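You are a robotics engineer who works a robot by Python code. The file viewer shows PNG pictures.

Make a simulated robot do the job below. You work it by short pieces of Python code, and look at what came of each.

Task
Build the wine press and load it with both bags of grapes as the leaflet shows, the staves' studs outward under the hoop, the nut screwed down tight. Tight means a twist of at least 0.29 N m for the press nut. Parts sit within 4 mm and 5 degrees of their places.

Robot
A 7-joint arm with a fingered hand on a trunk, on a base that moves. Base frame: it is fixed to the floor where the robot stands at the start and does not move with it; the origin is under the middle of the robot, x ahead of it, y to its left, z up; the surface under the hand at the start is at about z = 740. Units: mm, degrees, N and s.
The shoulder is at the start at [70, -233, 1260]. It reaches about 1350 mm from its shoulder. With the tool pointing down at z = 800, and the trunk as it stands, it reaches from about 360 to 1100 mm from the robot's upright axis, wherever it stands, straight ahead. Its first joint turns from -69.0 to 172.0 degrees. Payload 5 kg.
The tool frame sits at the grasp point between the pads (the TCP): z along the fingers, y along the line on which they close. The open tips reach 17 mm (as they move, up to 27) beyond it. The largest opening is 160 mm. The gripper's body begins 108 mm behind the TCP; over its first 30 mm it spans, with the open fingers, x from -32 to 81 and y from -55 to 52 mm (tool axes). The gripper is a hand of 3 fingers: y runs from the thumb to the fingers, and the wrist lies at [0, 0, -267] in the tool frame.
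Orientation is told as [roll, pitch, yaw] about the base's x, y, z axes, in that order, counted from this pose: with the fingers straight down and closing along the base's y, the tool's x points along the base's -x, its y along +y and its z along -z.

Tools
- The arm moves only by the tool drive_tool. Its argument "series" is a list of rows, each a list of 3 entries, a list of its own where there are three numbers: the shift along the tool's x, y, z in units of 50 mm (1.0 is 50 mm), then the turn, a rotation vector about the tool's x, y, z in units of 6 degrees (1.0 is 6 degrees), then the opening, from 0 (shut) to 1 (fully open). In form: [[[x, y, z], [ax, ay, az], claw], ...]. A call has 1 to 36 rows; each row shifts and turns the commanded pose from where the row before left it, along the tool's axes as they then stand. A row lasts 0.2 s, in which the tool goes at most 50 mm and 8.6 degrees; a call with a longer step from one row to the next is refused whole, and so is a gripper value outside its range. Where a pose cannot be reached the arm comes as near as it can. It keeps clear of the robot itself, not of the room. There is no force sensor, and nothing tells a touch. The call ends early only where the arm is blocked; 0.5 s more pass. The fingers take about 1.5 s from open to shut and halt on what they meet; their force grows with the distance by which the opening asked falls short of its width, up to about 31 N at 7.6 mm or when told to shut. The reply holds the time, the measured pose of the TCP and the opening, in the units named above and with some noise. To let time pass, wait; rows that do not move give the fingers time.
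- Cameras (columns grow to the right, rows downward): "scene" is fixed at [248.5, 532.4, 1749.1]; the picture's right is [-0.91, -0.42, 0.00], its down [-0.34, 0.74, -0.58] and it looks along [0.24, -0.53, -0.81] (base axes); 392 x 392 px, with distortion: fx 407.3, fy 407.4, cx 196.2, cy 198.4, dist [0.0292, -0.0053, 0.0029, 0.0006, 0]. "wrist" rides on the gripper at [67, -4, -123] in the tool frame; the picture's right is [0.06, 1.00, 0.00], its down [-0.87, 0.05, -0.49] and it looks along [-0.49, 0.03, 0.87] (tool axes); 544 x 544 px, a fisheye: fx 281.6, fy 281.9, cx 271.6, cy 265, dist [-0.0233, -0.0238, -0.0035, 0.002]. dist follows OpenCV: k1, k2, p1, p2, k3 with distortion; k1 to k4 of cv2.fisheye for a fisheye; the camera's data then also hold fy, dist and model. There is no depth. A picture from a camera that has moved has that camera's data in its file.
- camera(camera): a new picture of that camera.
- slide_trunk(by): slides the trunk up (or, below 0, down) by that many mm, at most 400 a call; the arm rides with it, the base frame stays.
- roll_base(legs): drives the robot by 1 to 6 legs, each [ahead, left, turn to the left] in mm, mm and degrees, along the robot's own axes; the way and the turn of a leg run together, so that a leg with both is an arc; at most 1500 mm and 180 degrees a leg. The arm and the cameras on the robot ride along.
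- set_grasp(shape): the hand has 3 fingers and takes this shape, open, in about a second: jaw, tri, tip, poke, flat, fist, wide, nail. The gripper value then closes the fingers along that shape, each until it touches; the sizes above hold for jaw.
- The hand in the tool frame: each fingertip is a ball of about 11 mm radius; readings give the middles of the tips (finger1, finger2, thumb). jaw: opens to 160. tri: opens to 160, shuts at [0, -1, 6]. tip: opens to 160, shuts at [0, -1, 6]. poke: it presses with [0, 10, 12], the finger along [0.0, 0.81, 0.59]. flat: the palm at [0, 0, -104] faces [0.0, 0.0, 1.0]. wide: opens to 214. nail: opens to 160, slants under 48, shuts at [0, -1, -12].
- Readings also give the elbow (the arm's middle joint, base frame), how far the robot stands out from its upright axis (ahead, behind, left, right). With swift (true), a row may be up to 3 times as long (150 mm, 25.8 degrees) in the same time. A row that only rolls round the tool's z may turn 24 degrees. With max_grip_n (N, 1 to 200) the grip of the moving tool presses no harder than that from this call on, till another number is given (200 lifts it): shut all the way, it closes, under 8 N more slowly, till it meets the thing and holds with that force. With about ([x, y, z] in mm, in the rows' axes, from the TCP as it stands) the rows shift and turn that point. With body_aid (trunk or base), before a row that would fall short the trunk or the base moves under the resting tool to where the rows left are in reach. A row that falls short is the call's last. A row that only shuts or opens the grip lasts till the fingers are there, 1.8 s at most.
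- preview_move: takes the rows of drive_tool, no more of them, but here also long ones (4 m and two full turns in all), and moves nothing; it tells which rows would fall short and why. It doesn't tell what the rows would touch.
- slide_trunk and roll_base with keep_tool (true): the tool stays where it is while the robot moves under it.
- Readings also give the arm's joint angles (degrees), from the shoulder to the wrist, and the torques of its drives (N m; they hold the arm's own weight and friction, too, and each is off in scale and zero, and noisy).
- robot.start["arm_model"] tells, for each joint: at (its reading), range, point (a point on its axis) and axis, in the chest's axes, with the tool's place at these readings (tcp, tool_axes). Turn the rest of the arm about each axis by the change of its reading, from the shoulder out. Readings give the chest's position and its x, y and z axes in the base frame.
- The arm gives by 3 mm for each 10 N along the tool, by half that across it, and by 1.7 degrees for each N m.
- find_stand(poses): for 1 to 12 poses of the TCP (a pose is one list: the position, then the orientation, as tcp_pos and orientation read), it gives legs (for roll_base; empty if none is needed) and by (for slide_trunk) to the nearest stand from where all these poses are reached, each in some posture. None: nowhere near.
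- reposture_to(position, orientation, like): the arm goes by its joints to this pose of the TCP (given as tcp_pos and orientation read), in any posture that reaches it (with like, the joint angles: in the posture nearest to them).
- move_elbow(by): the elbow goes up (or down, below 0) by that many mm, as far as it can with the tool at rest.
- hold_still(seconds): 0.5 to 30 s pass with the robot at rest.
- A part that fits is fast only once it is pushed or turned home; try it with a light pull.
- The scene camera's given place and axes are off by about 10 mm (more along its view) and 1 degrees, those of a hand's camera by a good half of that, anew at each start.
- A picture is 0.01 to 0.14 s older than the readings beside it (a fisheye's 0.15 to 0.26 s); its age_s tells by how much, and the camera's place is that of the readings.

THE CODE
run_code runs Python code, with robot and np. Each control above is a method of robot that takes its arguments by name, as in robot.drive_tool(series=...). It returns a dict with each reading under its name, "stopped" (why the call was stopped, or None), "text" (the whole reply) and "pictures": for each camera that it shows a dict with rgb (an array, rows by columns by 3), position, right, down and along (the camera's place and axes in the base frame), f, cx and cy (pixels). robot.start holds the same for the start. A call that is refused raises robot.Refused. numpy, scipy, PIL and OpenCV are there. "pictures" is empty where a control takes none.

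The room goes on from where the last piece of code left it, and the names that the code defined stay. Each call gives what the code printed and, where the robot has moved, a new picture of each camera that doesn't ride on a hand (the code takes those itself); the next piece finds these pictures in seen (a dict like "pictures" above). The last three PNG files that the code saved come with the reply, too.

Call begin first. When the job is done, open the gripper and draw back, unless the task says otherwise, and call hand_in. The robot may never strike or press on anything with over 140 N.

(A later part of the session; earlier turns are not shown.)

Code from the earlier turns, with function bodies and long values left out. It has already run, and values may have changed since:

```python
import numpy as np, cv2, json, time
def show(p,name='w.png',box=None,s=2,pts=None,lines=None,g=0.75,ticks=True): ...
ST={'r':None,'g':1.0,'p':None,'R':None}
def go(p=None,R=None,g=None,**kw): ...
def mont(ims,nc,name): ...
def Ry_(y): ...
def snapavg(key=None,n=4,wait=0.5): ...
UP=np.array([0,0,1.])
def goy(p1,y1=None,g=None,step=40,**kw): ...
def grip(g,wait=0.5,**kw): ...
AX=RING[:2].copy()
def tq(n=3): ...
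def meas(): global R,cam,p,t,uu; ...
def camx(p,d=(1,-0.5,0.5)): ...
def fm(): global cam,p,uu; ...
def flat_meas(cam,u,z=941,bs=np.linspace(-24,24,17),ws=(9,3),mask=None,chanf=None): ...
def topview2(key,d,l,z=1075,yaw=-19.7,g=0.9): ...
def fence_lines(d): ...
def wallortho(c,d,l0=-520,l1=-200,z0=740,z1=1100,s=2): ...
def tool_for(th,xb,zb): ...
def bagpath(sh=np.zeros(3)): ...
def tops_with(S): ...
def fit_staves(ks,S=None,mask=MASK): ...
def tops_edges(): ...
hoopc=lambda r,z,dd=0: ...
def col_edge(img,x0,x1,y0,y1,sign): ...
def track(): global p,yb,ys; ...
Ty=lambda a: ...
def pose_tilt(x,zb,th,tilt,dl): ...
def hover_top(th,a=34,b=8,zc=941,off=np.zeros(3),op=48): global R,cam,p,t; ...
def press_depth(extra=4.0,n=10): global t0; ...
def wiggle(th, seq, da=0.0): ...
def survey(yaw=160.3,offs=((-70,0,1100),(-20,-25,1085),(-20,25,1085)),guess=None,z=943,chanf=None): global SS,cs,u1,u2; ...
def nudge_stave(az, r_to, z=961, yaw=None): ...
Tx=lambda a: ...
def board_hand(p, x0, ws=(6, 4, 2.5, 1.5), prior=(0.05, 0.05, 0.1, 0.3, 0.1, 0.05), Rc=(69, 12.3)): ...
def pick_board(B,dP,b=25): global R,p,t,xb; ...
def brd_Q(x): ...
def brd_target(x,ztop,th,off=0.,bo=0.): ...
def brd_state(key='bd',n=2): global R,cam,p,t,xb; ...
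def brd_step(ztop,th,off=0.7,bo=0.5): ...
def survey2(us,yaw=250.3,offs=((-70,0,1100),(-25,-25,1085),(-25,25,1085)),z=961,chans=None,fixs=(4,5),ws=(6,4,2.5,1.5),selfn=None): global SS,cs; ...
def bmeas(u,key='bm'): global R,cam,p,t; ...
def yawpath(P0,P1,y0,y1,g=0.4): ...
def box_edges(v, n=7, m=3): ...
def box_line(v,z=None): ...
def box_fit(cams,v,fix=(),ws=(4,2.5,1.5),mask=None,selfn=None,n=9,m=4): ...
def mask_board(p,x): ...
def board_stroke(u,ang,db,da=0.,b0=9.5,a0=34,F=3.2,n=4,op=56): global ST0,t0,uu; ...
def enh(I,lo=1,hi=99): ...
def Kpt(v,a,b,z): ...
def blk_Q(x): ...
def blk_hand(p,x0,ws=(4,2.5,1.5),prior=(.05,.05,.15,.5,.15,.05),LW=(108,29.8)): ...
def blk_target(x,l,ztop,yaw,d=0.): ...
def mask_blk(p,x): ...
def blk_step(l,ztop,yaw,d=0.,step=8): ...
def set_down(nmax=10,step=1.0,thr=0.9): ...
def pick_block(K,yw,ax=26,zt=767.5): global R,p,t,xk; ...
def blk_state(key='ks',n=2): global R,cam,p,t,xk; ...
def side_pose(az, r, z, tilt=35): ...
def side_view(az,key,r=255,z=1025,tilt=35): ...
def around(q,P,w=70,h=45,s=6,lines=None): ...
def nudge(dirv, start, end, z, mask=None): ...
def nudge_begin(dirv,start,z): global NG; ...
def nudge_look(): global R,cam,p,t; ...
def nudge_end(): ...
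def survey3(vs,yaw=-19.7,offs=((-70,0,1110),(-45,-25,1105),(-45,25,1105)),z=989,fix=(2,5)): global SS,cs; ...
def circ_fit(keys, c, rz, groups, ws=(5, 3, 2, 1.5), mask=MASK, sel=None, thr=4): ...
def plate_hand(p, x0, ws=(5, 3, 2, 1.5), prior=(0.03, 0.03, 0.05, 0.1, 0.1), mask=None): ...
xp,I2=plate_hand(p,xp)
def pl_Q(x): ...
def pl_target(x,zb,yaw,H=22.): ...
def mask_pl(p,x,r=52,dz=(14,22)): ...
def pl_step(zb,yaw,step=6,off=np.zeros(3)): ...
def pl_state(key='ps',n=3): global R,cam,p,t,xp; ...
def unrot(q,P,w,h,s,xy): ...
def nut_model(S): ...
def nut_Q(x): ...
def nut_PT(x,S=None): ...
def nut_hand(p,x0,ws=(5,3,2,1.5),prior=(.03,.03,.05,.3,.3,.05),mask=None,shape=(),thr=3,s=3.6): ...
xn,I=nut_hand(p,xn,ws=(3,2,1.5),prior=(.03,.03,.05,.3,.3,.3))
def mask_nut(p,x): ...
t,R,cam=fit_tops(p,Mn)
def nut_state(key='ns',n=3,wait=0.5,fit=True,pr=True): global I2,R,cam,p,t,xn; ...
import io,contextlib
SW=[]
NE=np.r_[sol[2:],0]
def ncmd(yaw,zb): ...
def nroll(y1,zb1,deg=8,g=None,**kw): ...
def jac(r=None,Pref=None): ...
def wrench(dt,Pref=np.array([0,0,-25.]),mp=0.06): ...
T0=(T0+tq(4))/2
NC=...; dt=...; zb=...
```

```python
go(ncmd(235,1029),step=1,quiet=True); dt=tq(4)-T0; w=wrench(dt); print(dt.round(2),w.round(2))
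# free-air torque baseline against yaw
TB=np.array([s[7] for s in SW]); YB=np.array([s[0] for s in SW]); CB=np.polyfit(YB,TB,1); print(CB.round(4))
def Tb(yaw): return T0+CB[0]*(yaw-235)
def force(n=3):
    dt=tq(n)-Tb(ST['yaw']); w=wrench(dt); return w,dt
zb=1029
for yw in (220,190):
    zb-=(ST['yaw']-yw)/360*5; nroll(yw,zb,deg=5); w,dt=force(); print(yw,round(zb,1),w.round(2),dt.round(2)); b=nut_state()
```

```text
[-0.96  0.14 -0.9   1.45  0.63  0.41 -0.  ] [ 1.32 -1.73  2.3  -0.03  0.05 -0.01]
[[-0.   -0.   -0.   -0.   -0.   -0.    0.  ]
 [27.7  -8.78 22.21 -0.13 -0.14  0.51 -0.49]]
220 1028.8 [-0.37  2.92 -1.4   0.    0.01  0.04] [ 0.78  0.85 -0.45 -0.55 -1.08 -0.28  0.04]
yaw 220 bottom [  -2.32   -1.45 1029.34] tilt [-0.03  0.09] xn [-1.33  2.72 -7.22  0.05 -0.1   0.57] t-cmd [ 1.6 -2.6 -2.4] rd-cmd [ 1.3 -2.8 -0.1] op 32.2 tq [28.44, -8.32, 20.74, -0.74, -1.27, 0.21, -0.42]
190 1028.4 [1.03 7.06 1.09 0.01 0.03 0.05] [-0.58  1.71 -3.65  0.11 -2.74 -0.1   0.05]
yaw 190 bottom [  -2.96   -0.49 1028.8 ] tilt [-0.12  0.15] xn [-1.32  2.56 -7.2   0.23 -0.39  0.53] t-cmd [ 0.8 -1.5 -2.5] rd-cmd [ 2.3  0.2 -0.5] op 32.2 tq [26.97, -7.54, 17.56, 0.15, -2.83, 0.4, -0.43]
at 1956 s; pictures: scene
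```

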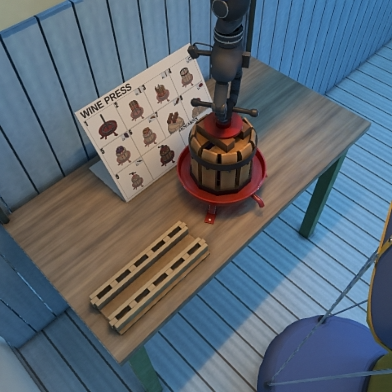

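```python
P235=np.r_[AX[:2]-np.array([3.95,-0.35])]-(Ry_(235)@NE)[:2]   # force-free command at yaw 235
NE=np.array([0.6,2.8,0]); NC=AX[:2]-(Ry_(235)@NE)[:2]-P235; print(NC, ncmd(190,zb)-ST['p'])
go(ncmd(190,zb),step=1,quiet=True); w,dt=force(); print(w.round(2))
LOG=[]
def adapt(w,gain=0.3,gz=0.2):
    global NC,NE,zb
    d=np.clip(w[:2]*gain,-1.5,1.5); NC=NC-d*0.65; NE=NE-np.r_[(Ry_(ST['yaw']).T@np.r_[d,0])[:2],0]*0.35
    zb+=np.clip(w[2]*gz,-1,1)
adapt(w)
for yw in (160,130,100,70):
    zb-=(ST['yaw']-yw)/360*5; nroll(yw,zb,deg=5); w,dt=force(); print(yw,round(zb,1),w.round(2),NC.round(1),NE.round(1)); b=nut_state(); LOG.append((yw,zb,w,b)); adapt(w)
    if np.linalg.norm(w[:3])>9 or dt[6]>0.2: break
```

```text
[ 2.38 -2.6 ] [-0.61  1.59  0.  ]
[0.82 5.67 1.32 0.01 0.03 0.07]
160 1028.2 [-2.57 -7.76 -0.18 -0.04  0.03  0.04] [ 2.2 -3.6] [0.4 3.3 0. ]
yaw 160 bottom [  -2.89    0.58 1028.71] tilt [-0.5   0.22] xn [-1.06  3.6  -7.56  0.09 -0.86  0.36] t-cmd [ 1.2 -3.4 -2.8] rd-cmd [ 1.8 -2.6 -0.4] op 32.2 tq [28.75, -9.88, 25.33, -0.45, 3.0, 0.09, -0.43]
130 1027.8 [1.89 1.13 1.61 0.   0.06 0.03] [ 2.7 -2.6] [0.5 2.7 0. ]
yaw 130 bottom [  -2.43    1.8  1027.75] tilt [0.01 0.45] xn [-1.31  3.16 -7.19 -0.03 -0.53  0.42] t-cmd [ 1.8 -2.1 -2.9] rd-cmd [ 1.6 -1.4 -1.5] op 32.4 tq [26.85, -8.38, 19.32, 1.81, -0.55, 0.95, -0.44]
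100 1027.7 [-0.15 -2.54  1.65 -0.01  0.05  0.02] [ 2.4 -2.8] [0.5 2.9 0. ]
yaw 100 bottom [  -1.31    2.45 1027.43] tilt [-0.06  0.52] xn [-1.14  3.19 -7.37 -0.33 -0.44  0.52] t-cmd [ 1.6 -2.2 -3.3] rd-cmd [ 2.1 -1.3 -2.1] op 32.4 tq [27.39, -9.18, 21.95, 0.62, 1.0, 0.49, -0.45]
70 1027.6 [ 3.43  6.87 -2.47  0.03  0.07  0.02] [ 2.4 -2.3] [0.2 2.9 0. ]
yaw 70 bottom [   0.12    2.53 1027.13] tilt [0.23 0.4 ] xn [-1.52  3.17 -7.16 -0.01 -0.29  0.11] t-cmd [ 2.1 -1.7 -3.3] rd-cmd [ 1.4 -1.5 -0.7] op 32.4 tq [28.09, -7.05, 19.14, 1.4, -3.07, 0.98, -0.39]
at 1973 s; pictures: scene
```

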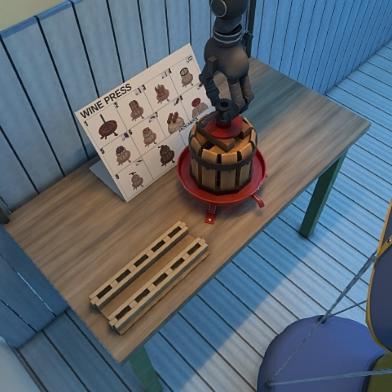

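```python
NC=np.array([2.1,-2.7]); NE=np.array([0.5,2.9,0.])
def stroke(y1,seg=30,lim=0.18,vis=True,gain=0.1):
    global zb
    while ST['yaw']>y1+0.01:
        yw=max(y1,ST['yaw']-seg); zb-=(ST['yaw']-yw)/360*5; nroll(yw,zb,deg=5); w,dt=force(2)
        b=nut_state(n=2,pr=False) if vis else np.zeros(3)
        print('yaw',round(yw),'zb',round(zb,1),'F',w[:3].round(1),'twist',dt[6].round(2),'bottom z',b[2].round(1),'xn',xn.round(1),'op',ST['r']['opening'])
        LOG.append((yw,zb,w,b)); adapt(w,gain,0.15)
        if np.linalg.norm(w[:3])>14 or dt[6]>lim: return False
    return True
stroke(-70)
mont([show(cam,None,box=(110,60,450,400),s=2.75,pts=tops_edges()[0]),I2],2,'a.png')
```

```text
yaw 40 zb 1026.7 F [0.6 4.4 1.2] twist 0.02 bottom z 1027.0 xn [-1.4  3.4 -7.3 -0.2 -0.1  0.3] op 32.4
yaw 10 zb 1026.4 F [-1.4 -2.5 -1.6] twist 0.07 bottom z 1026.9 xn [-1.1  3.3 -7.3 -0.1 -0.3  0.5] op 32.4
yaw -20 zb 1025.8 F [-1.3 -2.6  1. ] twist 0.07 bottom z 1026.5 xn [-1.1  3.3 -7.4 -0.2 -0.   0.3] op 32.4
yaw -50 zb 1025.5 F [ 1.8 -0.3 -1. ] twist 0.09 bottom z 1025.8 xn [-1.4  3.5 -7.   0.  -0.1  0.3] op 32.3
yaw -70 zb 1025.1 F [ 1.5 -1.6 -0.7] twist 0.06 bottom z 1025.1 xn [-1.5  3.5 -6.9 -0.1 -0.1  0. ] op 32.3
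at 1988 s; pictures: scene, a.png
```

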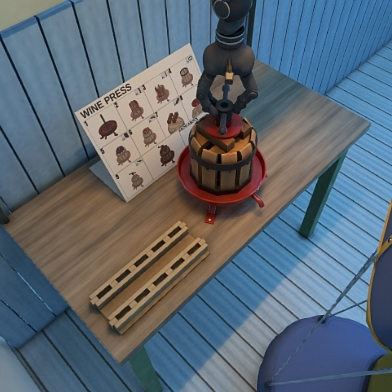

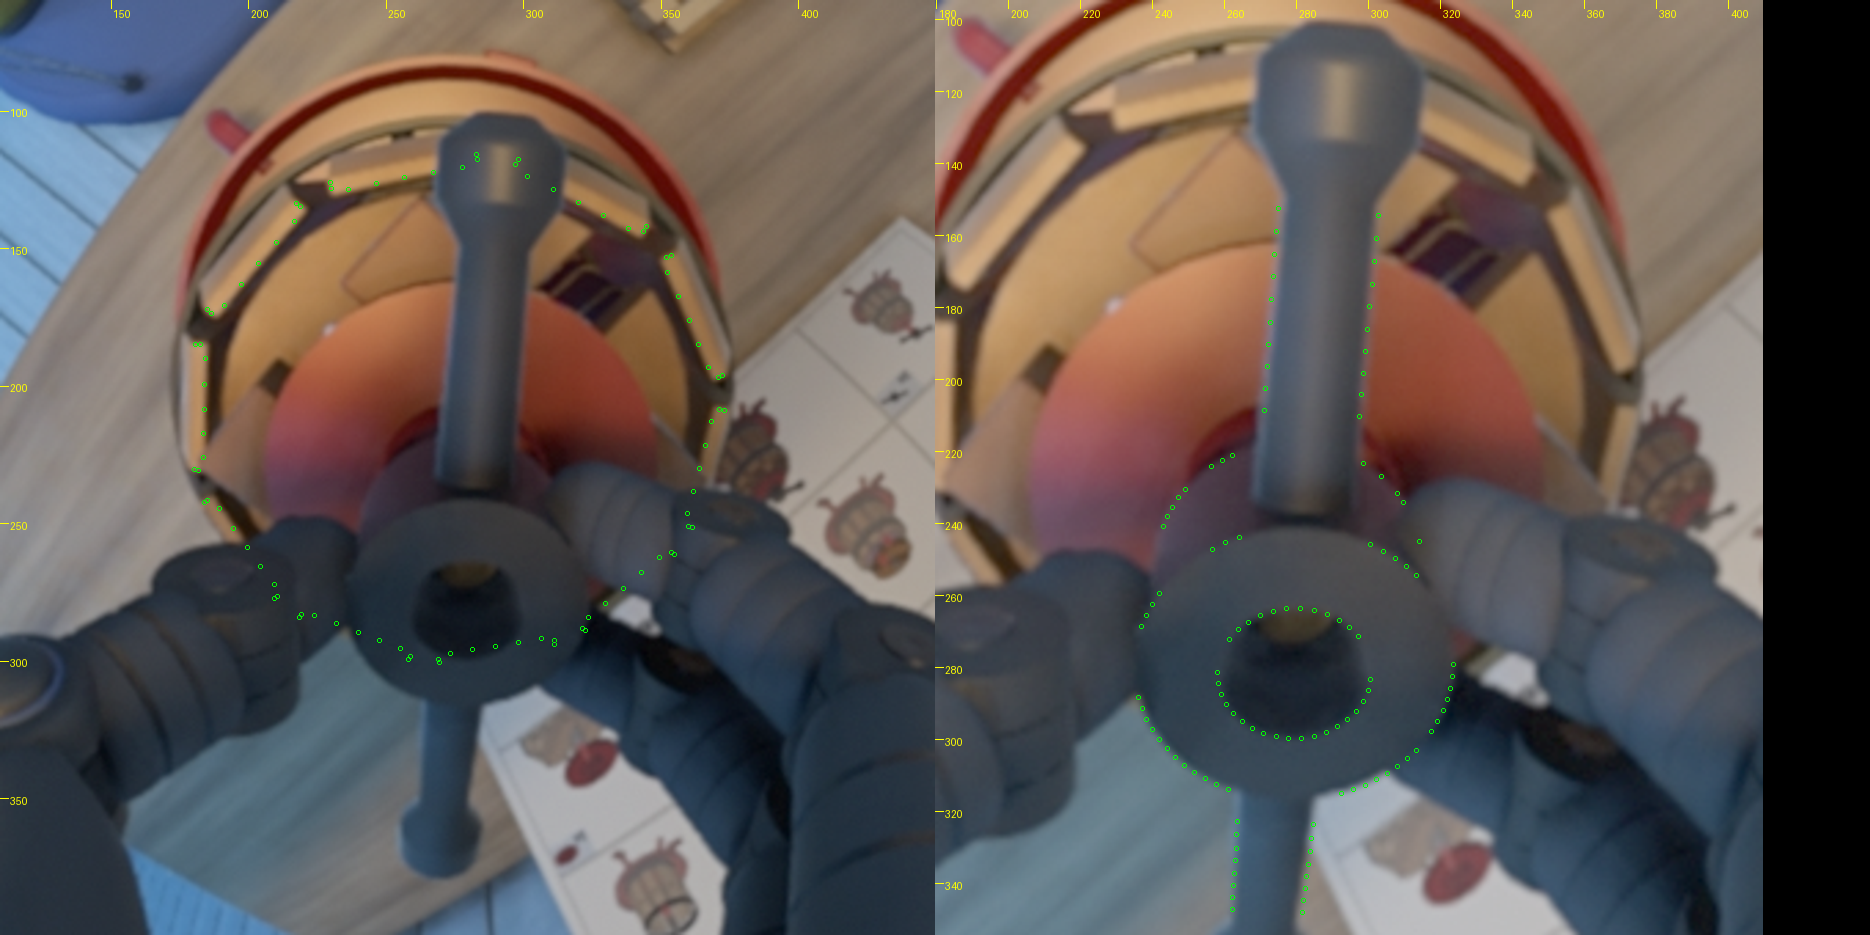

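```python
grip(40/160,0.5); grip(64/160,0.5)
Tf=tq(4); print('empty-hand torque diff',(Tf-Tb(ST['yaw'])).round(2))
b=nut_state(); 
go(ncmd(ST['yaw'],zb+36),step=9,quiet=True)
xn=xn+[0,0,36,0,0,0]
p=snapavg('nr',3); xn,I=nut_hand(p,xn,ws=(4,2.5,1.5),prior=(.03,.03,.05,.5,.5,.1)); b=nut_state()
mont([show(cam,None,box=(110,60,450,400),s=2.75,pts=tops_edges()[0]),I2],2,'a.png')
```

```text
open 41.1 [[15.4, 30.5, 5.5], [-14.6, 29.6, 5.7], [-0.1, -32.2, 5.1]] None
open 64.2 [[15.1, 41.5, 6.7], [-15.0, 42.4, 6.2], [0.2, -43.6, 4.8]] None
empty-hand torque diff [-1.15  0.49 -2.06  0.51 -0.01 -0.07  0.03]
yaw -70 bottom [   0.6    -2.11 1025.08] tilt [ 0.17 -0.09] xn [-1.28  3.59 -7.15  0.05 -0.04  0.1 ] t-cmd [ 1.4 -3.2 -2.9] rd-cmd [ 1.9 -3.3 -2.5] op 64.2 tq [26.36, -7.51, 20.22, 0.95, -0.15, 0.5, -0.45]
nut [ 0.03  4.66 28.96 -0.11  0.06  0.04] n [49, 32, 14, 36] med 0.24
yaw -70 bottom [   0.51   -2.01 1024.66] tilt [ 0.15 -0.02] xn [-0.15  4.76 28.88  0.05  0.04  0.15] t-cmd [ 0.3 -4.4 -3.2] rd-cmd [ 0.3 -2.4 -1.5] op 64.3 tq [25.7, -9.21, 19.77, -0.06, -0.16, 0.51, -0.48]
at 1996 s; pictures: scene, a.png
```

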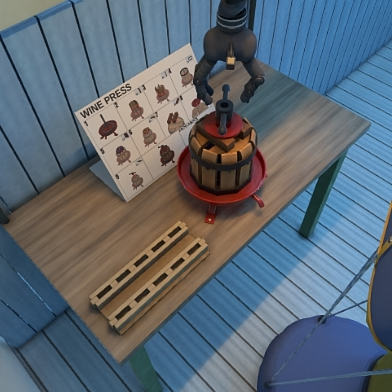

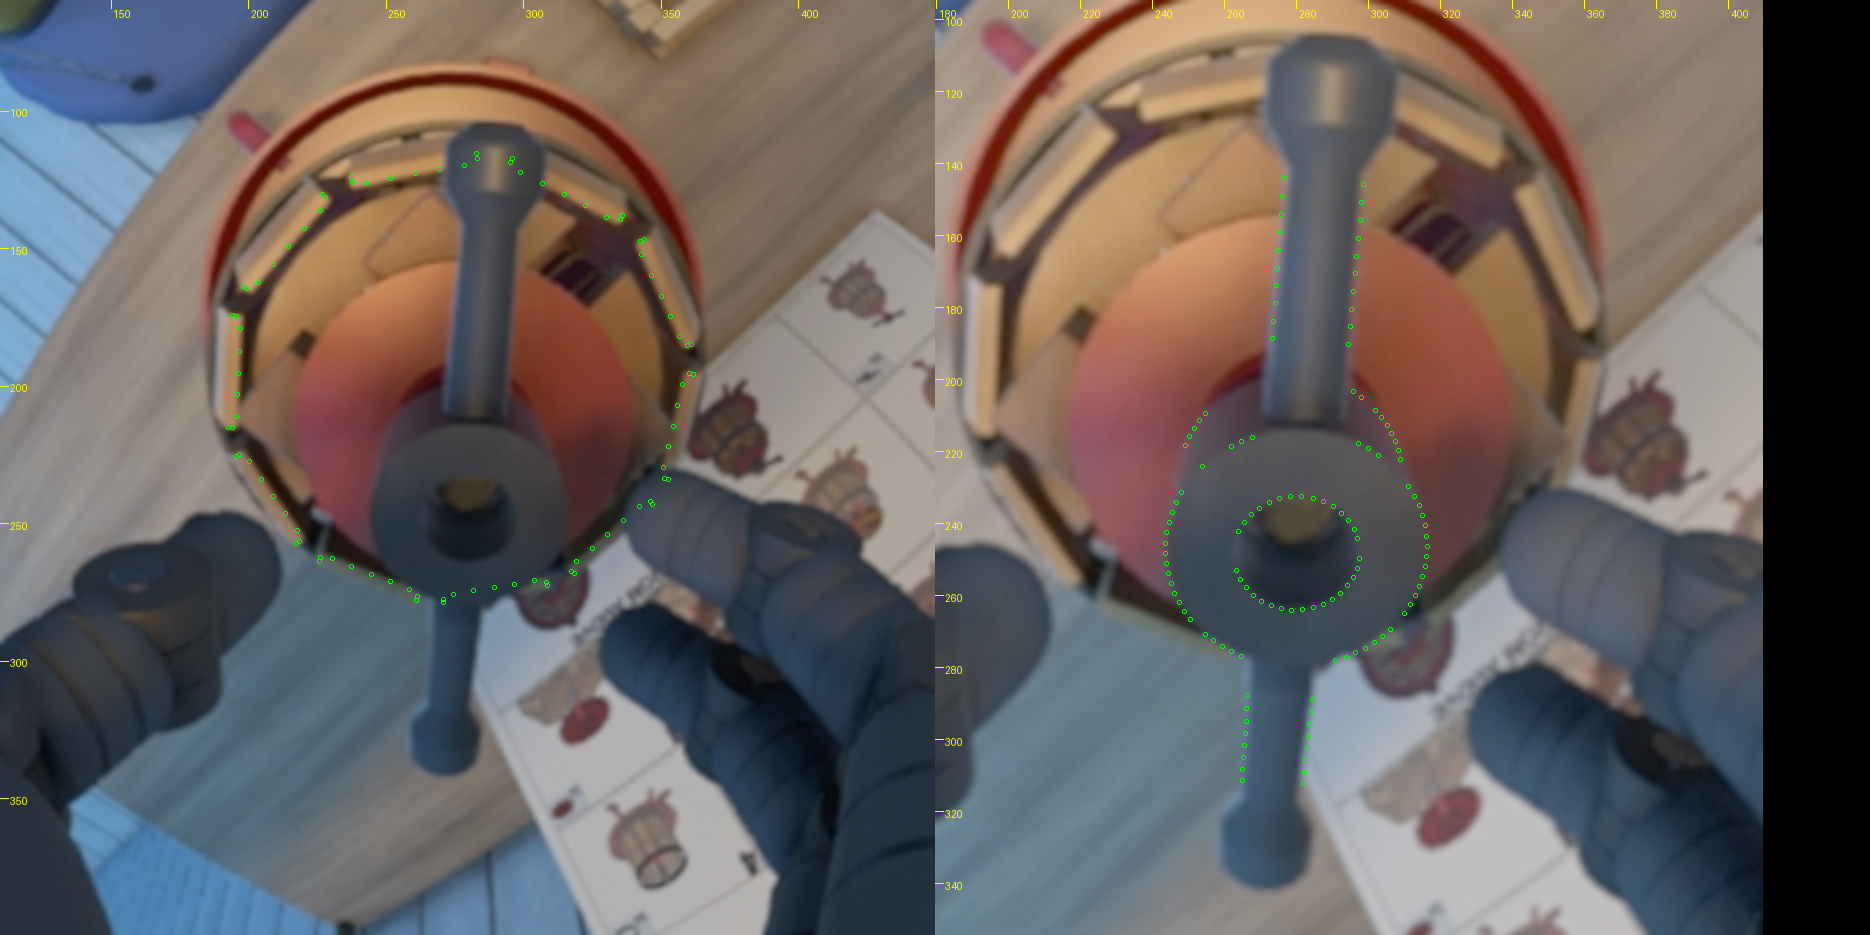

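```python
def let_go():
    global xn
    grip(40/160,0); grip(64/160,0.5)
    go(ncmd(ST['yaw'],zb+36),step=9,quiet=True)
def regrip(dy=180):
    global xn,T0,NC,zb
    nroll(ST['yaw']+dy,zb+36,deg=8)
    go(ncmd(ST['yaw'],zb),step=9,quiet=True)
    xn=np.array([-1.3,3.3,-7.3,0,0,0]); p=snapavg('nr',3); xn,I=nut_hand(p,xn,ws=(5,3,2,1.5),prior=(.03,.03,.05,.8,.8,.1))
    d=ST['R']@np.r_[xn[0]+1.3,xn[1]-3.2,0]
    if np.linalg.norm(d)>4 or abs(xn[2]+7.3)>2.5 or abs(xn[5])>6: I.save('a.png'); raise RuntimeError('look')
    NC=NC-d[:2]*0.8; go(ncmd(ST['yaw'],zb),step=2,quiet=True)
    T0=tq(4)-CB[0]*(ST['yaw']-235)
    grip(40/160,0); grip(32/160,0.5); grip(24/160,0.5)
    w,dt=force(2); print('gripped F',w.round(2)); adapt(w,0.1,0.0)
regrip(); stroke(-70,seg=45)
mont([show(cam,None,box=(110,60,450,400),s=2.75,pts=tops_edges()[0]),I2],2,'a.png')
```

```text
nut [-0.75  1.65 -8.13 -0.17 -0.14  0.25] n [45, 24, 18, 26] med 0.21
open 40.3 [[15.6, 30.2, 6.5], [-14.4, 29.8, 5.1], [-0.2, -31.5, 4.7]] None
open 33.8 [[15.1, 27.6, 6.2], [-15.1, 26.7, 5.5], [-0.2, -27.7, 3.6]] None
open 33.7 [[15.7, 25.9, 6.3], [-15.1, 26.0, 6.6], [0.1, -27.6, 4.2]] None
gripped F [ 0.07 -0.17 -0.41 -0.01  0.01 -0.02]
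yaw 65 zb 1024.4 F [-1.6 -2.5 -1.9] twist 0.02 bottom z 1024.5 xn [-1.7  3.4 -7.3 -0.  -0.2 -0. ] op 33.5
yaw 20 zb 1023.5 F [-2.8  0.   0.3] twist 0.05 bottom z 1024.3 xn [-1.7  3.5 -7.4 -0.1  0.  -0.1] op 33.4
yaw -25 zb 1022.9 F [-2.1  1.8  0.5] twist 0.05 bottom z 1024.7 xn [-1.   3.3 -8.3 -0.4  0.6 -0.3] op 33.7
yaw -70 zb 1022.3 F [0.5 4.1 0.6] twist 0.05 bottom z 1023.1 xn [-1.5  3.5 -7.5  0.2  0.1 -0.7] op 33.7
at 2025 s; pictures: scene, a.png
```

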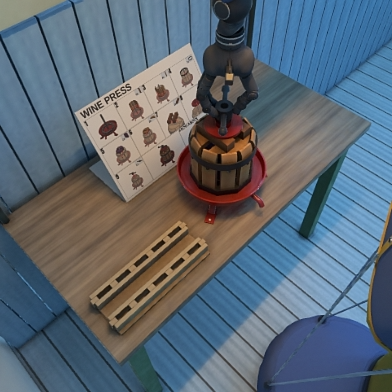

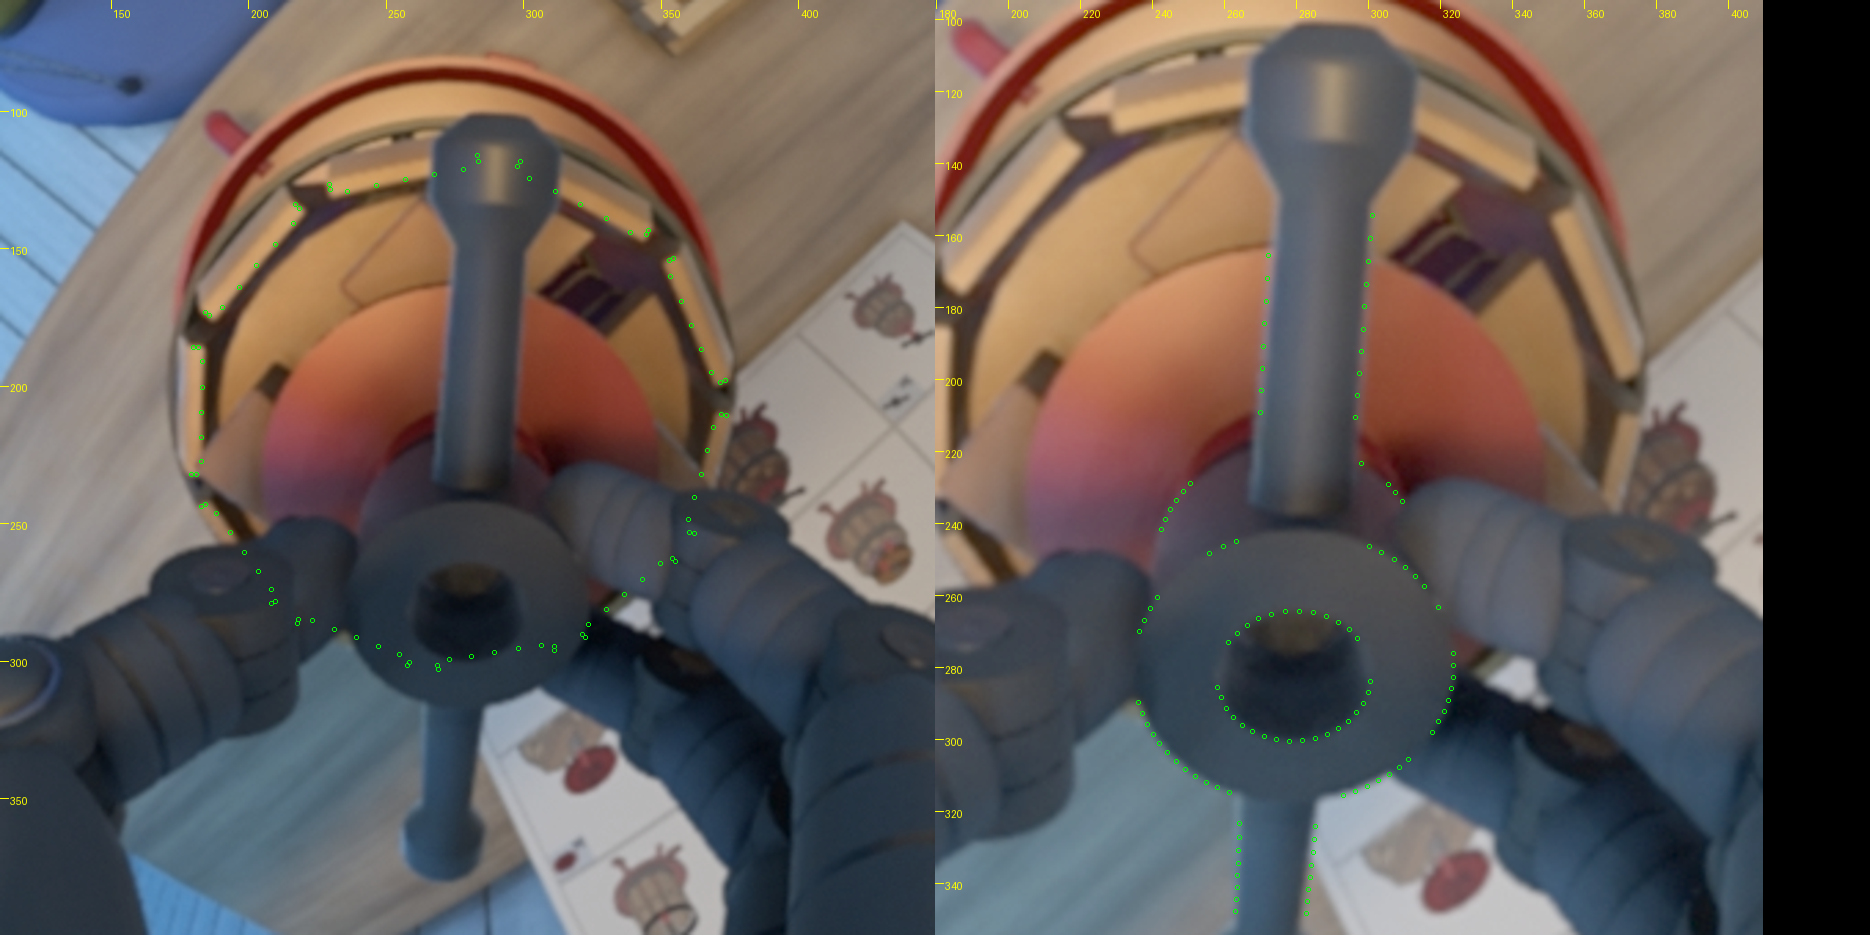

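```python
for k in range(2):
    let_go(); regrip()
    if not stroke(-70,seg=30,lim=0.16): break
mont([show(cam,None,box=(110,60,450,400),s=2.75,pts=tops_edges()[0]),I2],2,'a.png')
```

```text
open 38.7 [[15.4, 28.7, 6.3], [-15.3, 28.7, 6.0], [-0.8, -30.3, 3.2]] None
open 64.0 [[14.5, 43.4, 5.4], [-15.3, 42.1, 5.9], [-0.5, -43.4, 4.8]] None
nut [-1.52  2.78 -9.12 -0.29 -0.24 -0.61] n [45, 31, 18, 34] med 0.22
open 38.9 [[15.3, 30.3, 6.1], [-14.8, 29.7, 7.2], [-0.1, -31.0, 4.4]] None
open 34.2 [[15.0, 26.9, 6.4], [-14.7, 26.5, 5.7], [-0.2, -27.6, 4.7]] None
open 32.8 [[14.9, 26.0, 5.7], [-15.7, 26.1, 6.8], [-0.3, -26.8, 3.2]] None
gripped F [-0.34 -0.61 -1.16  0.01 -0.01 -0.02]
yaw 80 zb 1022.0 F [-1.  -4.  -1.4] twist 0.05 bottom z 1022.5 xn [-1.3  3.2 -8.6 -0.1 -0.3 -0.8] op 32.3
yaw 50 zb 1021.4 F [-1.1 -5.2 -0.2] twist 0.02 bottom z 1022.0 xn [-1.3  2.9 -8.7 -0.3 -0.1 -0.8] op 32.2
yaw 20 zb 1020.9 F [-1.2 -5.  -1.3] twist 0.04 bottom z 1021.7 xn [-1.5  2.9 -8.4 -0.1 -0.4 -0.8] op 31.9
yaw -10 zb 1020.3 F [0.5 3.5 1. ] twist 0.05 bottom z 1021.3 xn [-1.5  3.3 -8.6  0.2 -0.1 -0.8] op 32.1
yaw -40 zb 1020.0 F [-1.4 -2.8 -1.6] twist 0.01 bottom z 1022.1 xn [-0.9  2.8 -9.6 -0.8  0.9 -1. ] op 32.1
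yaw -70 zb 1019.4 F [ 1.2 -0.6 -1.5] twist 0.01 bottom z 1020.9 xn [-1.5  3.2 -8.8 -0.3  0.7 -1.4] op 32.1
open 38.8 [[15.4, 29.5, 5.8], [-14.8, 30.0, 6.7], [0.0, -31.0, 4.2]] None
open 62.9 [[15.7, 42.2, 6.6], [-14.5, 41.9, 7.0], [0.5, -43.4, 5.3]] None
nut [ -1.85   2.85 -10.75  -0.04  -0.19  -1.53] n [40, 27, 16, 36] med 0.24
Traceback (most recent call last):
  File "code262", line 2, in <module>
    let_go(); regrip()
              ~~~~~~^^
  File "code261", line 11, in regrip
    if np.linalg.norm(d)>4 or abs(xn[2]+7.3)>2.5 or abs(xn[5])>6: I.save('a.png'); raise RuntimeError('look')
                                                                                   ^^^^^^^^^^^^^^^^^^^^^^^^^^
RuntimeError: look
at 2072 s; pictures: scene, a.png
```

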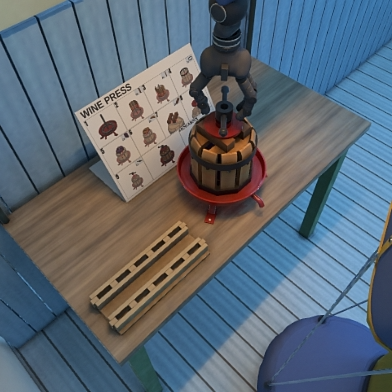

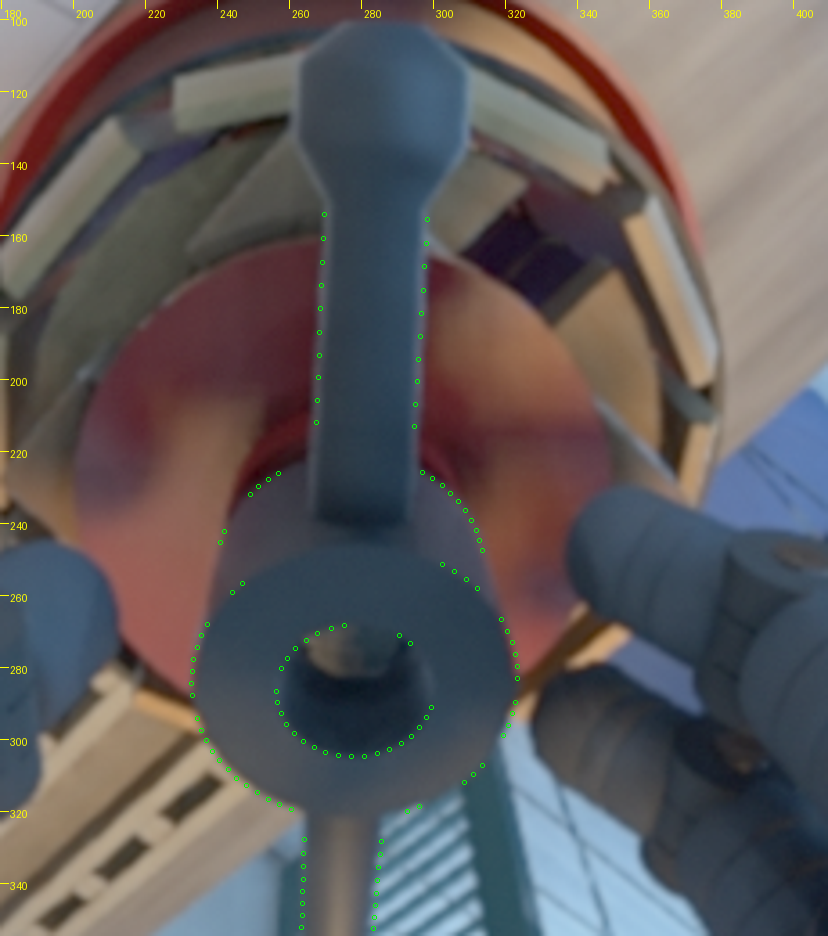

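```python
def regrip(dy=180,skip=False):
    global xn,T0,NC,zb
    if not skip:
        nroll(ST['yaw']+dy,zb+36,deg=8)
        go(ncmd(ST['yaw'],zb),step=9,quiet=True)
    xn=np.array([-1.3,3.3,-8,0,0,0]); p=snapavg('nr',3); xn,I=nut_hand(p,xn,ws=(5,3,2,1.5),prior=(.03,.03,.05,.8,.8,.1))
    d=ST['R']@np.r_[xn[0]+1.3,xn[1]-3.2,0]
    if np.linalg.norm(d)>4 or abs(xn[2]+8)>4 or abs(xn[5])>6: I.save('a.png'); raise RuntimeError('look')
    NC=NC-d[:2]*0.8; zb-=(xn[2]+8)*0.8; xn[2]=-8; ST['yaw']-=xn[5]; xn[5]=0
    go(ncmd(ST['yaw'],zb),Ry_(ST['yaw']),step=2,quiet=True)
    T0=tq(4)-CB[0]*(ST['yaw']-235)
    with contextlib.redirect_stdout(io.StringIO()): grip(40/160,0); grip(32/160,0.5); grip(24/160,0.5)
    w,dt=force(2); print('gripped F',w.round(2),'yaw',round(ST['yaw'],1)); adapt(w,0.1,0.0)
regrip(skip=True)
if stroke(-70,seg=31,lim=0.16):
    let_go(); regrip(); stroke(-70,seg=31,lim=0.16)
mont([show(cam,None,box=(110,60,450,400),s=2.75,pts=tops_edges()[0]),I2],2,'a.png')
```

```text
nut [ -1.85   2.98 -10.73  -0.21  -0.21  -1.53] n [42, 24, 18, 35] med 0.25
gripped F [-0.79 -0.61 -0.48 -0.02  0.   -0.01] yaw 111.5
yaw 81 zb 1020.9 F [ 0.9 -3.9 -1.8] twist 0.02 bottom z 1019.9 xn [-1.7  3.8 -7.6 -0.3 -0.3  0. ] op 32.6
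yaw 50 zb 1020.2 F [-0.5 -4.2  2.1] twist 0.04 bottom z 1019.7 xn [-1.7  3.8 -7.8 -0.1 -0.4 -0. ] op 32.6
yaw 19 zb 1020.1 F [-1.  -5.  -1.3] twist 0.03 bottom z 1019.4 xn [-1.7  3.7 -7.6 -0.2 -0.4 -0. ] op 32.6
yaw -12 zb 1019.5 F [-3.2 -0.6 -1.9] twist 0.05 bottom z 1019.4 xn [-1.4  3.9 -8.  -0.1  0.1 -0.1] op 32.5
yaw -43 zb 1018.8 F [-4.2 -2.3  0.4] twist 0.05 bottom z 1018.6 xn [-1.7  3.8 -7.7  0.1 -0.2 -0.2] op 32.5
yaw -70 zb 1018.4 F [-1.9 -0.6  1.1] twist 0.06 bottom z 1018.0 xn [-1.8  3.7 -7.6 -0.4  0.  -0.4] op 32.6
open 38.0 [[14.6, 30.3, 6.1], [-15.3, 29.9, 6.0], [0.6, -29.4, 4.3]] None
open 63.5 [[15.0, 42.1, 6.3], [-14.1, 42.3, 5.9], [-0.1, -42.8, 4.5]] None
nut [-3.49  4.4  -8.49 -0.34 -0.21 -0.47] n [42, 27, 15, 35] med 0.24
gripped F [ 0.4  -0.29 -1.3   0.02  0.03 -0.  ] yaw 110.5
yaw 79 zb 1018.6 F [ 2.   0.1 -0.6] twist 0.04 bottom z 1017.1 xn [-2.5  3.4 -7.4 -0.1 -0.1 -0.4] op 32.8
yaw 48 zb 1018.0 F [ 1.8 -0.3  1.5] twist 0.03 bottom z 1017.0 xn [-2.5  3.4 -7.7 -0.2 -0.1 -0.6] op 32.8
yaw 17 zb 1017.8 F [ 1.8 -1.  -0.2] twist 0.03 bottom z 1017.0 xn [-2.5  3.4 -7.6  0.  -0.3 -0.9] op 32.8
yaw -14 zb 1017.4 F [ 1.3 -0.2  1.8] twist 0.0 bottom z 1016.4 xn [-2.7  3.6 -7.5  0.6 -0.4 -0.9] op 32.8
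yaw -45 zb 1017.2 F [ 2.4 -0.1 -0.3] twist 0.06 bottom z 1016.0 xn [-2.6  3.5 -7.6  0.3 -0.4 -1.2] op 32.4
yaw -70 zb 1016.8 F [ 2.6  0.1 -0.7] twist 0.07 bottom z 1015.8 xn [-2.6  3.7 -7.5  0.4 -0.3 -1.4] op 32.4
at 2138 s; pictures: scene, a.png
```

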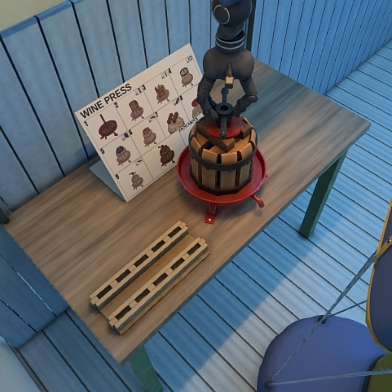

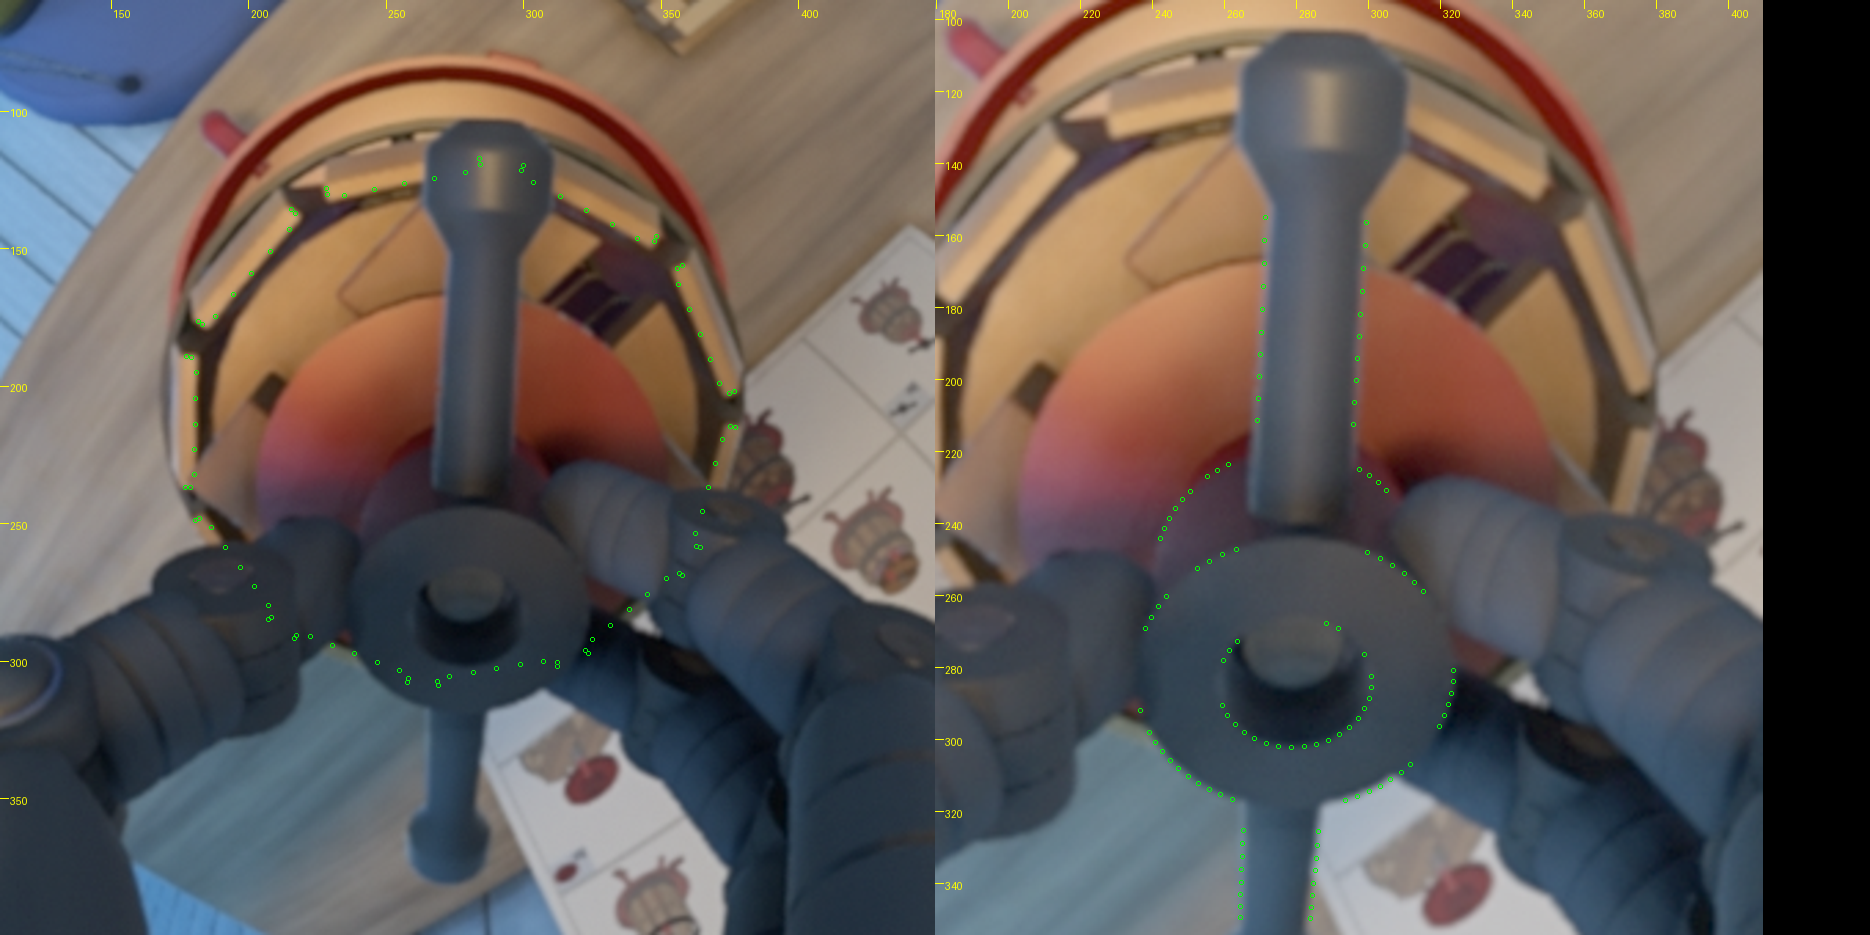

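```python
let_go()
go(ST['p']+UP*30,step=15,quiet=True)
print(ST['p'],ST['yaw'])
go(np.r_[ST['p'][:2],1125.],step=20,quiet=True)
qs=side_view(-90,'sv1',z=1035,tilt=35)
if qs is not None:
    I=around(qs,[AX[0],AX[1],1010],w=110,h=70,s=7); I.save('a.png')
print(ST['p'],ST['yaw'])
```

```text
open 38.2 [[15.0, 28.3, 5.9], [-14.6, 29.3, 6.9], [0.2, -30.3, 4.3]] None
open 63.4 [[14.9, 41.9, 5.5], [-15.2, 42.0, 7.1], [-0.3, -43.8, 5.4]] None
[ 526.28 -188.83 1111.4 ] -70
[ 485.03 -305.87 1110.  ] 70.30000000000001
at 2154 s; pictures: scene, a.png
```

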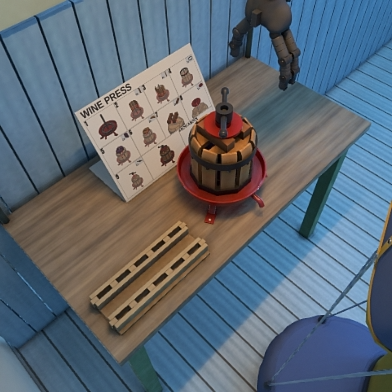

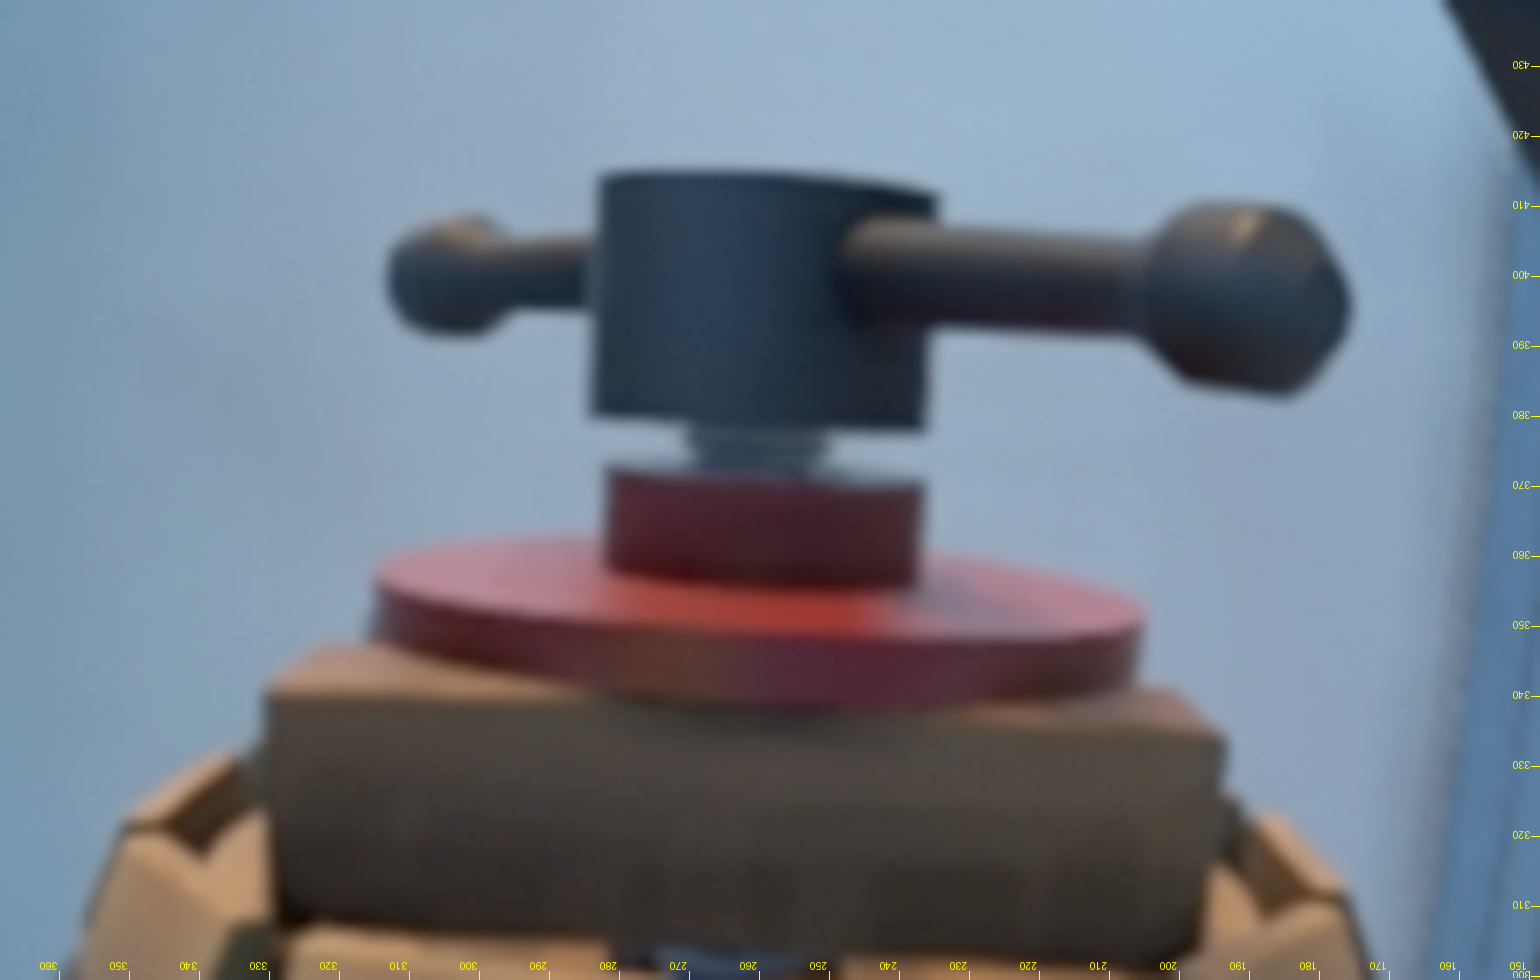

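```python
H=ST['p'].copy(); H[2]=1125; go(H,step=20,quiet=True)
goy(ncmd(111.4,1095),111.4,g=64/160,step=25,quiet=True)
go(ncmd(111.4,zb+36),step=12,quiet=True)
xn=np.array([-1.3,3.3,28.5,0,0,0]); p=snapavg('nr',3); xn,I=nut_hand(p,xn,ws=(7,4,2.5,1.5),prior=(.03,.03,.05,.8,.8,.1)); I.save('b.png')
d=ST['R']@np.r_[xn[0]+1.0,xn[1]-3.2,0]; print(d)
assert np.linalg.norm(d)<6 and abs(xn[2]-28)<4
NC=NC-d[:2]*0.8
go(ncmd(111.4,zb),step=9,quiet=True)
regrip(skip=True)
if stroke(-70,seg=31,lim=0.16):
    let_go(); regrip(); stroke(-70,seg=21,lim=0.16)
mont([show(cam,None,box=(110,60,450,400),s=2.75,pts=tops_edges()[0]),I2],2,'a.png')
```

```text
nut [-1.28  2.17 27.95  0.22  0.24  0.42] n [43, 28, 13, 34] med 0.21
[0.86 0.64 0.  ]
nut [-0.17  4.31 -8.54 -0.02  0.15  0.64] n [47, 20, 17, 30] med 0.21
gripped F [-0.16 -0.53 -2.11 -0.    0.02  0.02] yaw 110.8
yaw 80 zb 1016.7 F [-2.4 -0.1 -0.9] twist 0.06 bottom z 1014.8 xn [-1.8  3.6 -8.4 -0.3 -0.2 -0.8] op 33.9
yaw 49 zb 1016.1 F [-1.4  5.9 -1.2] twist 0.03 bottom z 1014.7 xn [-1.9  3.6 -8.6 -0.6 -0.1 -0.8] op 33.9
yaw 18 zb 1015.5 F [-2.2  1.2  0.5] twist 0.06 bottom z 1014.4 xn [-1.6  3.5 -8.7 -0.5 -0.4 -0.8] op 33.9
yaw -13 zb 1015.2 F [-1.7  1.2  0.6] twist 0.06 bottom z 1014.0 xn [-1.8  3.3 -8.4  0.  -0.4 -0.9] op 33.0
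yaw -44 zb 1014.8 F [-1.1  2.6  1.1] twist 0.05 bottom z 1013.4 xn [-1.8  3.2 -8.3 -0.2 -0.3 -1.2] op 32.9
yaw -70 zb 1014.6 F [-1.7  2.8  0.4] twist 0.06 bottom z 1012.9 xn [-1.8  2.9 -8.2  0.1 -0.4 -1.3] op 32.6
open 38.0 [[15.1, 28.7, 5.5], [-14.9, 28.7, 6.5], [-0.7, -30.9, 4.4]] None
open 63.4 [[15.4, 41.5, 6.5], [-15.3, 40.7, 5.1], [0.3, -42.7, 3.2]] None
nut [-2.89  3.08 -8.87  0.46  0.47 -1.43] n [42, 22, 19, 30] med 0.21
gripped F [ 0.25 -0.8  -2.55  0.    0.   -0.04] yaw 111.4
yaw 90 zb 1015.1 F [ 1.2 -2.  -1.4] twist 0.02 bottom z 1013.2 xn [-2.7  3.2 -9.   1.2  1.5 -1. ] op 32.6
yaw 69 zb 1014.6 F [-1.6 -5.5 -1.6] twist 0.07 bottom z 1012.4 xn [-2.9  3.3 -8.3 -0.2 -0.2 -1.3] op 32.0
yaw 48 zb 1014.1 F [-3.1 -2.7  0.8] twist 0.04 bottom z 1012.2 xn [-3.   3.3 -8.4 -0.5 -0.1 -1.6] op 32.0
yaw 27 zb 1013.9 F [-0.4  3.8 -3.2] twist 0.03 bottom z 1012.0 xn [-3.3  3.6 -8.3  0.  -0.1 -2. ] op 32.7
yaw 6 zb 1013.1 F [-2.   1.7 -0.2] twist 0.03 bottom z 1012.0 xn [-3.2  3.5 -8.4  0.  -0.4 -2.1] op 32.5
yaw -15 zb 1012.8 F [-2.5 -0.2  0.6] twist 0.04 bottom z 1011.8 xn [-3.3  3.3 -8.5  0.3 -0.2 -2.7] op 32.5
yaw -36 zb 1012.6 F [1.5 0.6 1.9] twist 0.03 bottom z 1010.8 xn [-3.9  3.2 -8.1  0.6 -0.6 -3. ] op 32.2
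yaw -57 zb 1012.6 F [1.5 4.6 1.8] twist 0.07 bottom z 1010.3 xn [-3.9  3.4 -7.9  0.6 -0.6 -3.6] op 32.1
yaw -70 zb 1012.7 F [-0.5  3.4 -0.3] twist 0.05 bottom z 1010.8 xn [-3.5  3.  -8.5 -0.   0.2 -4.1] op 31.8
at 2230 s; pictures: scene, b.png, a.png
```

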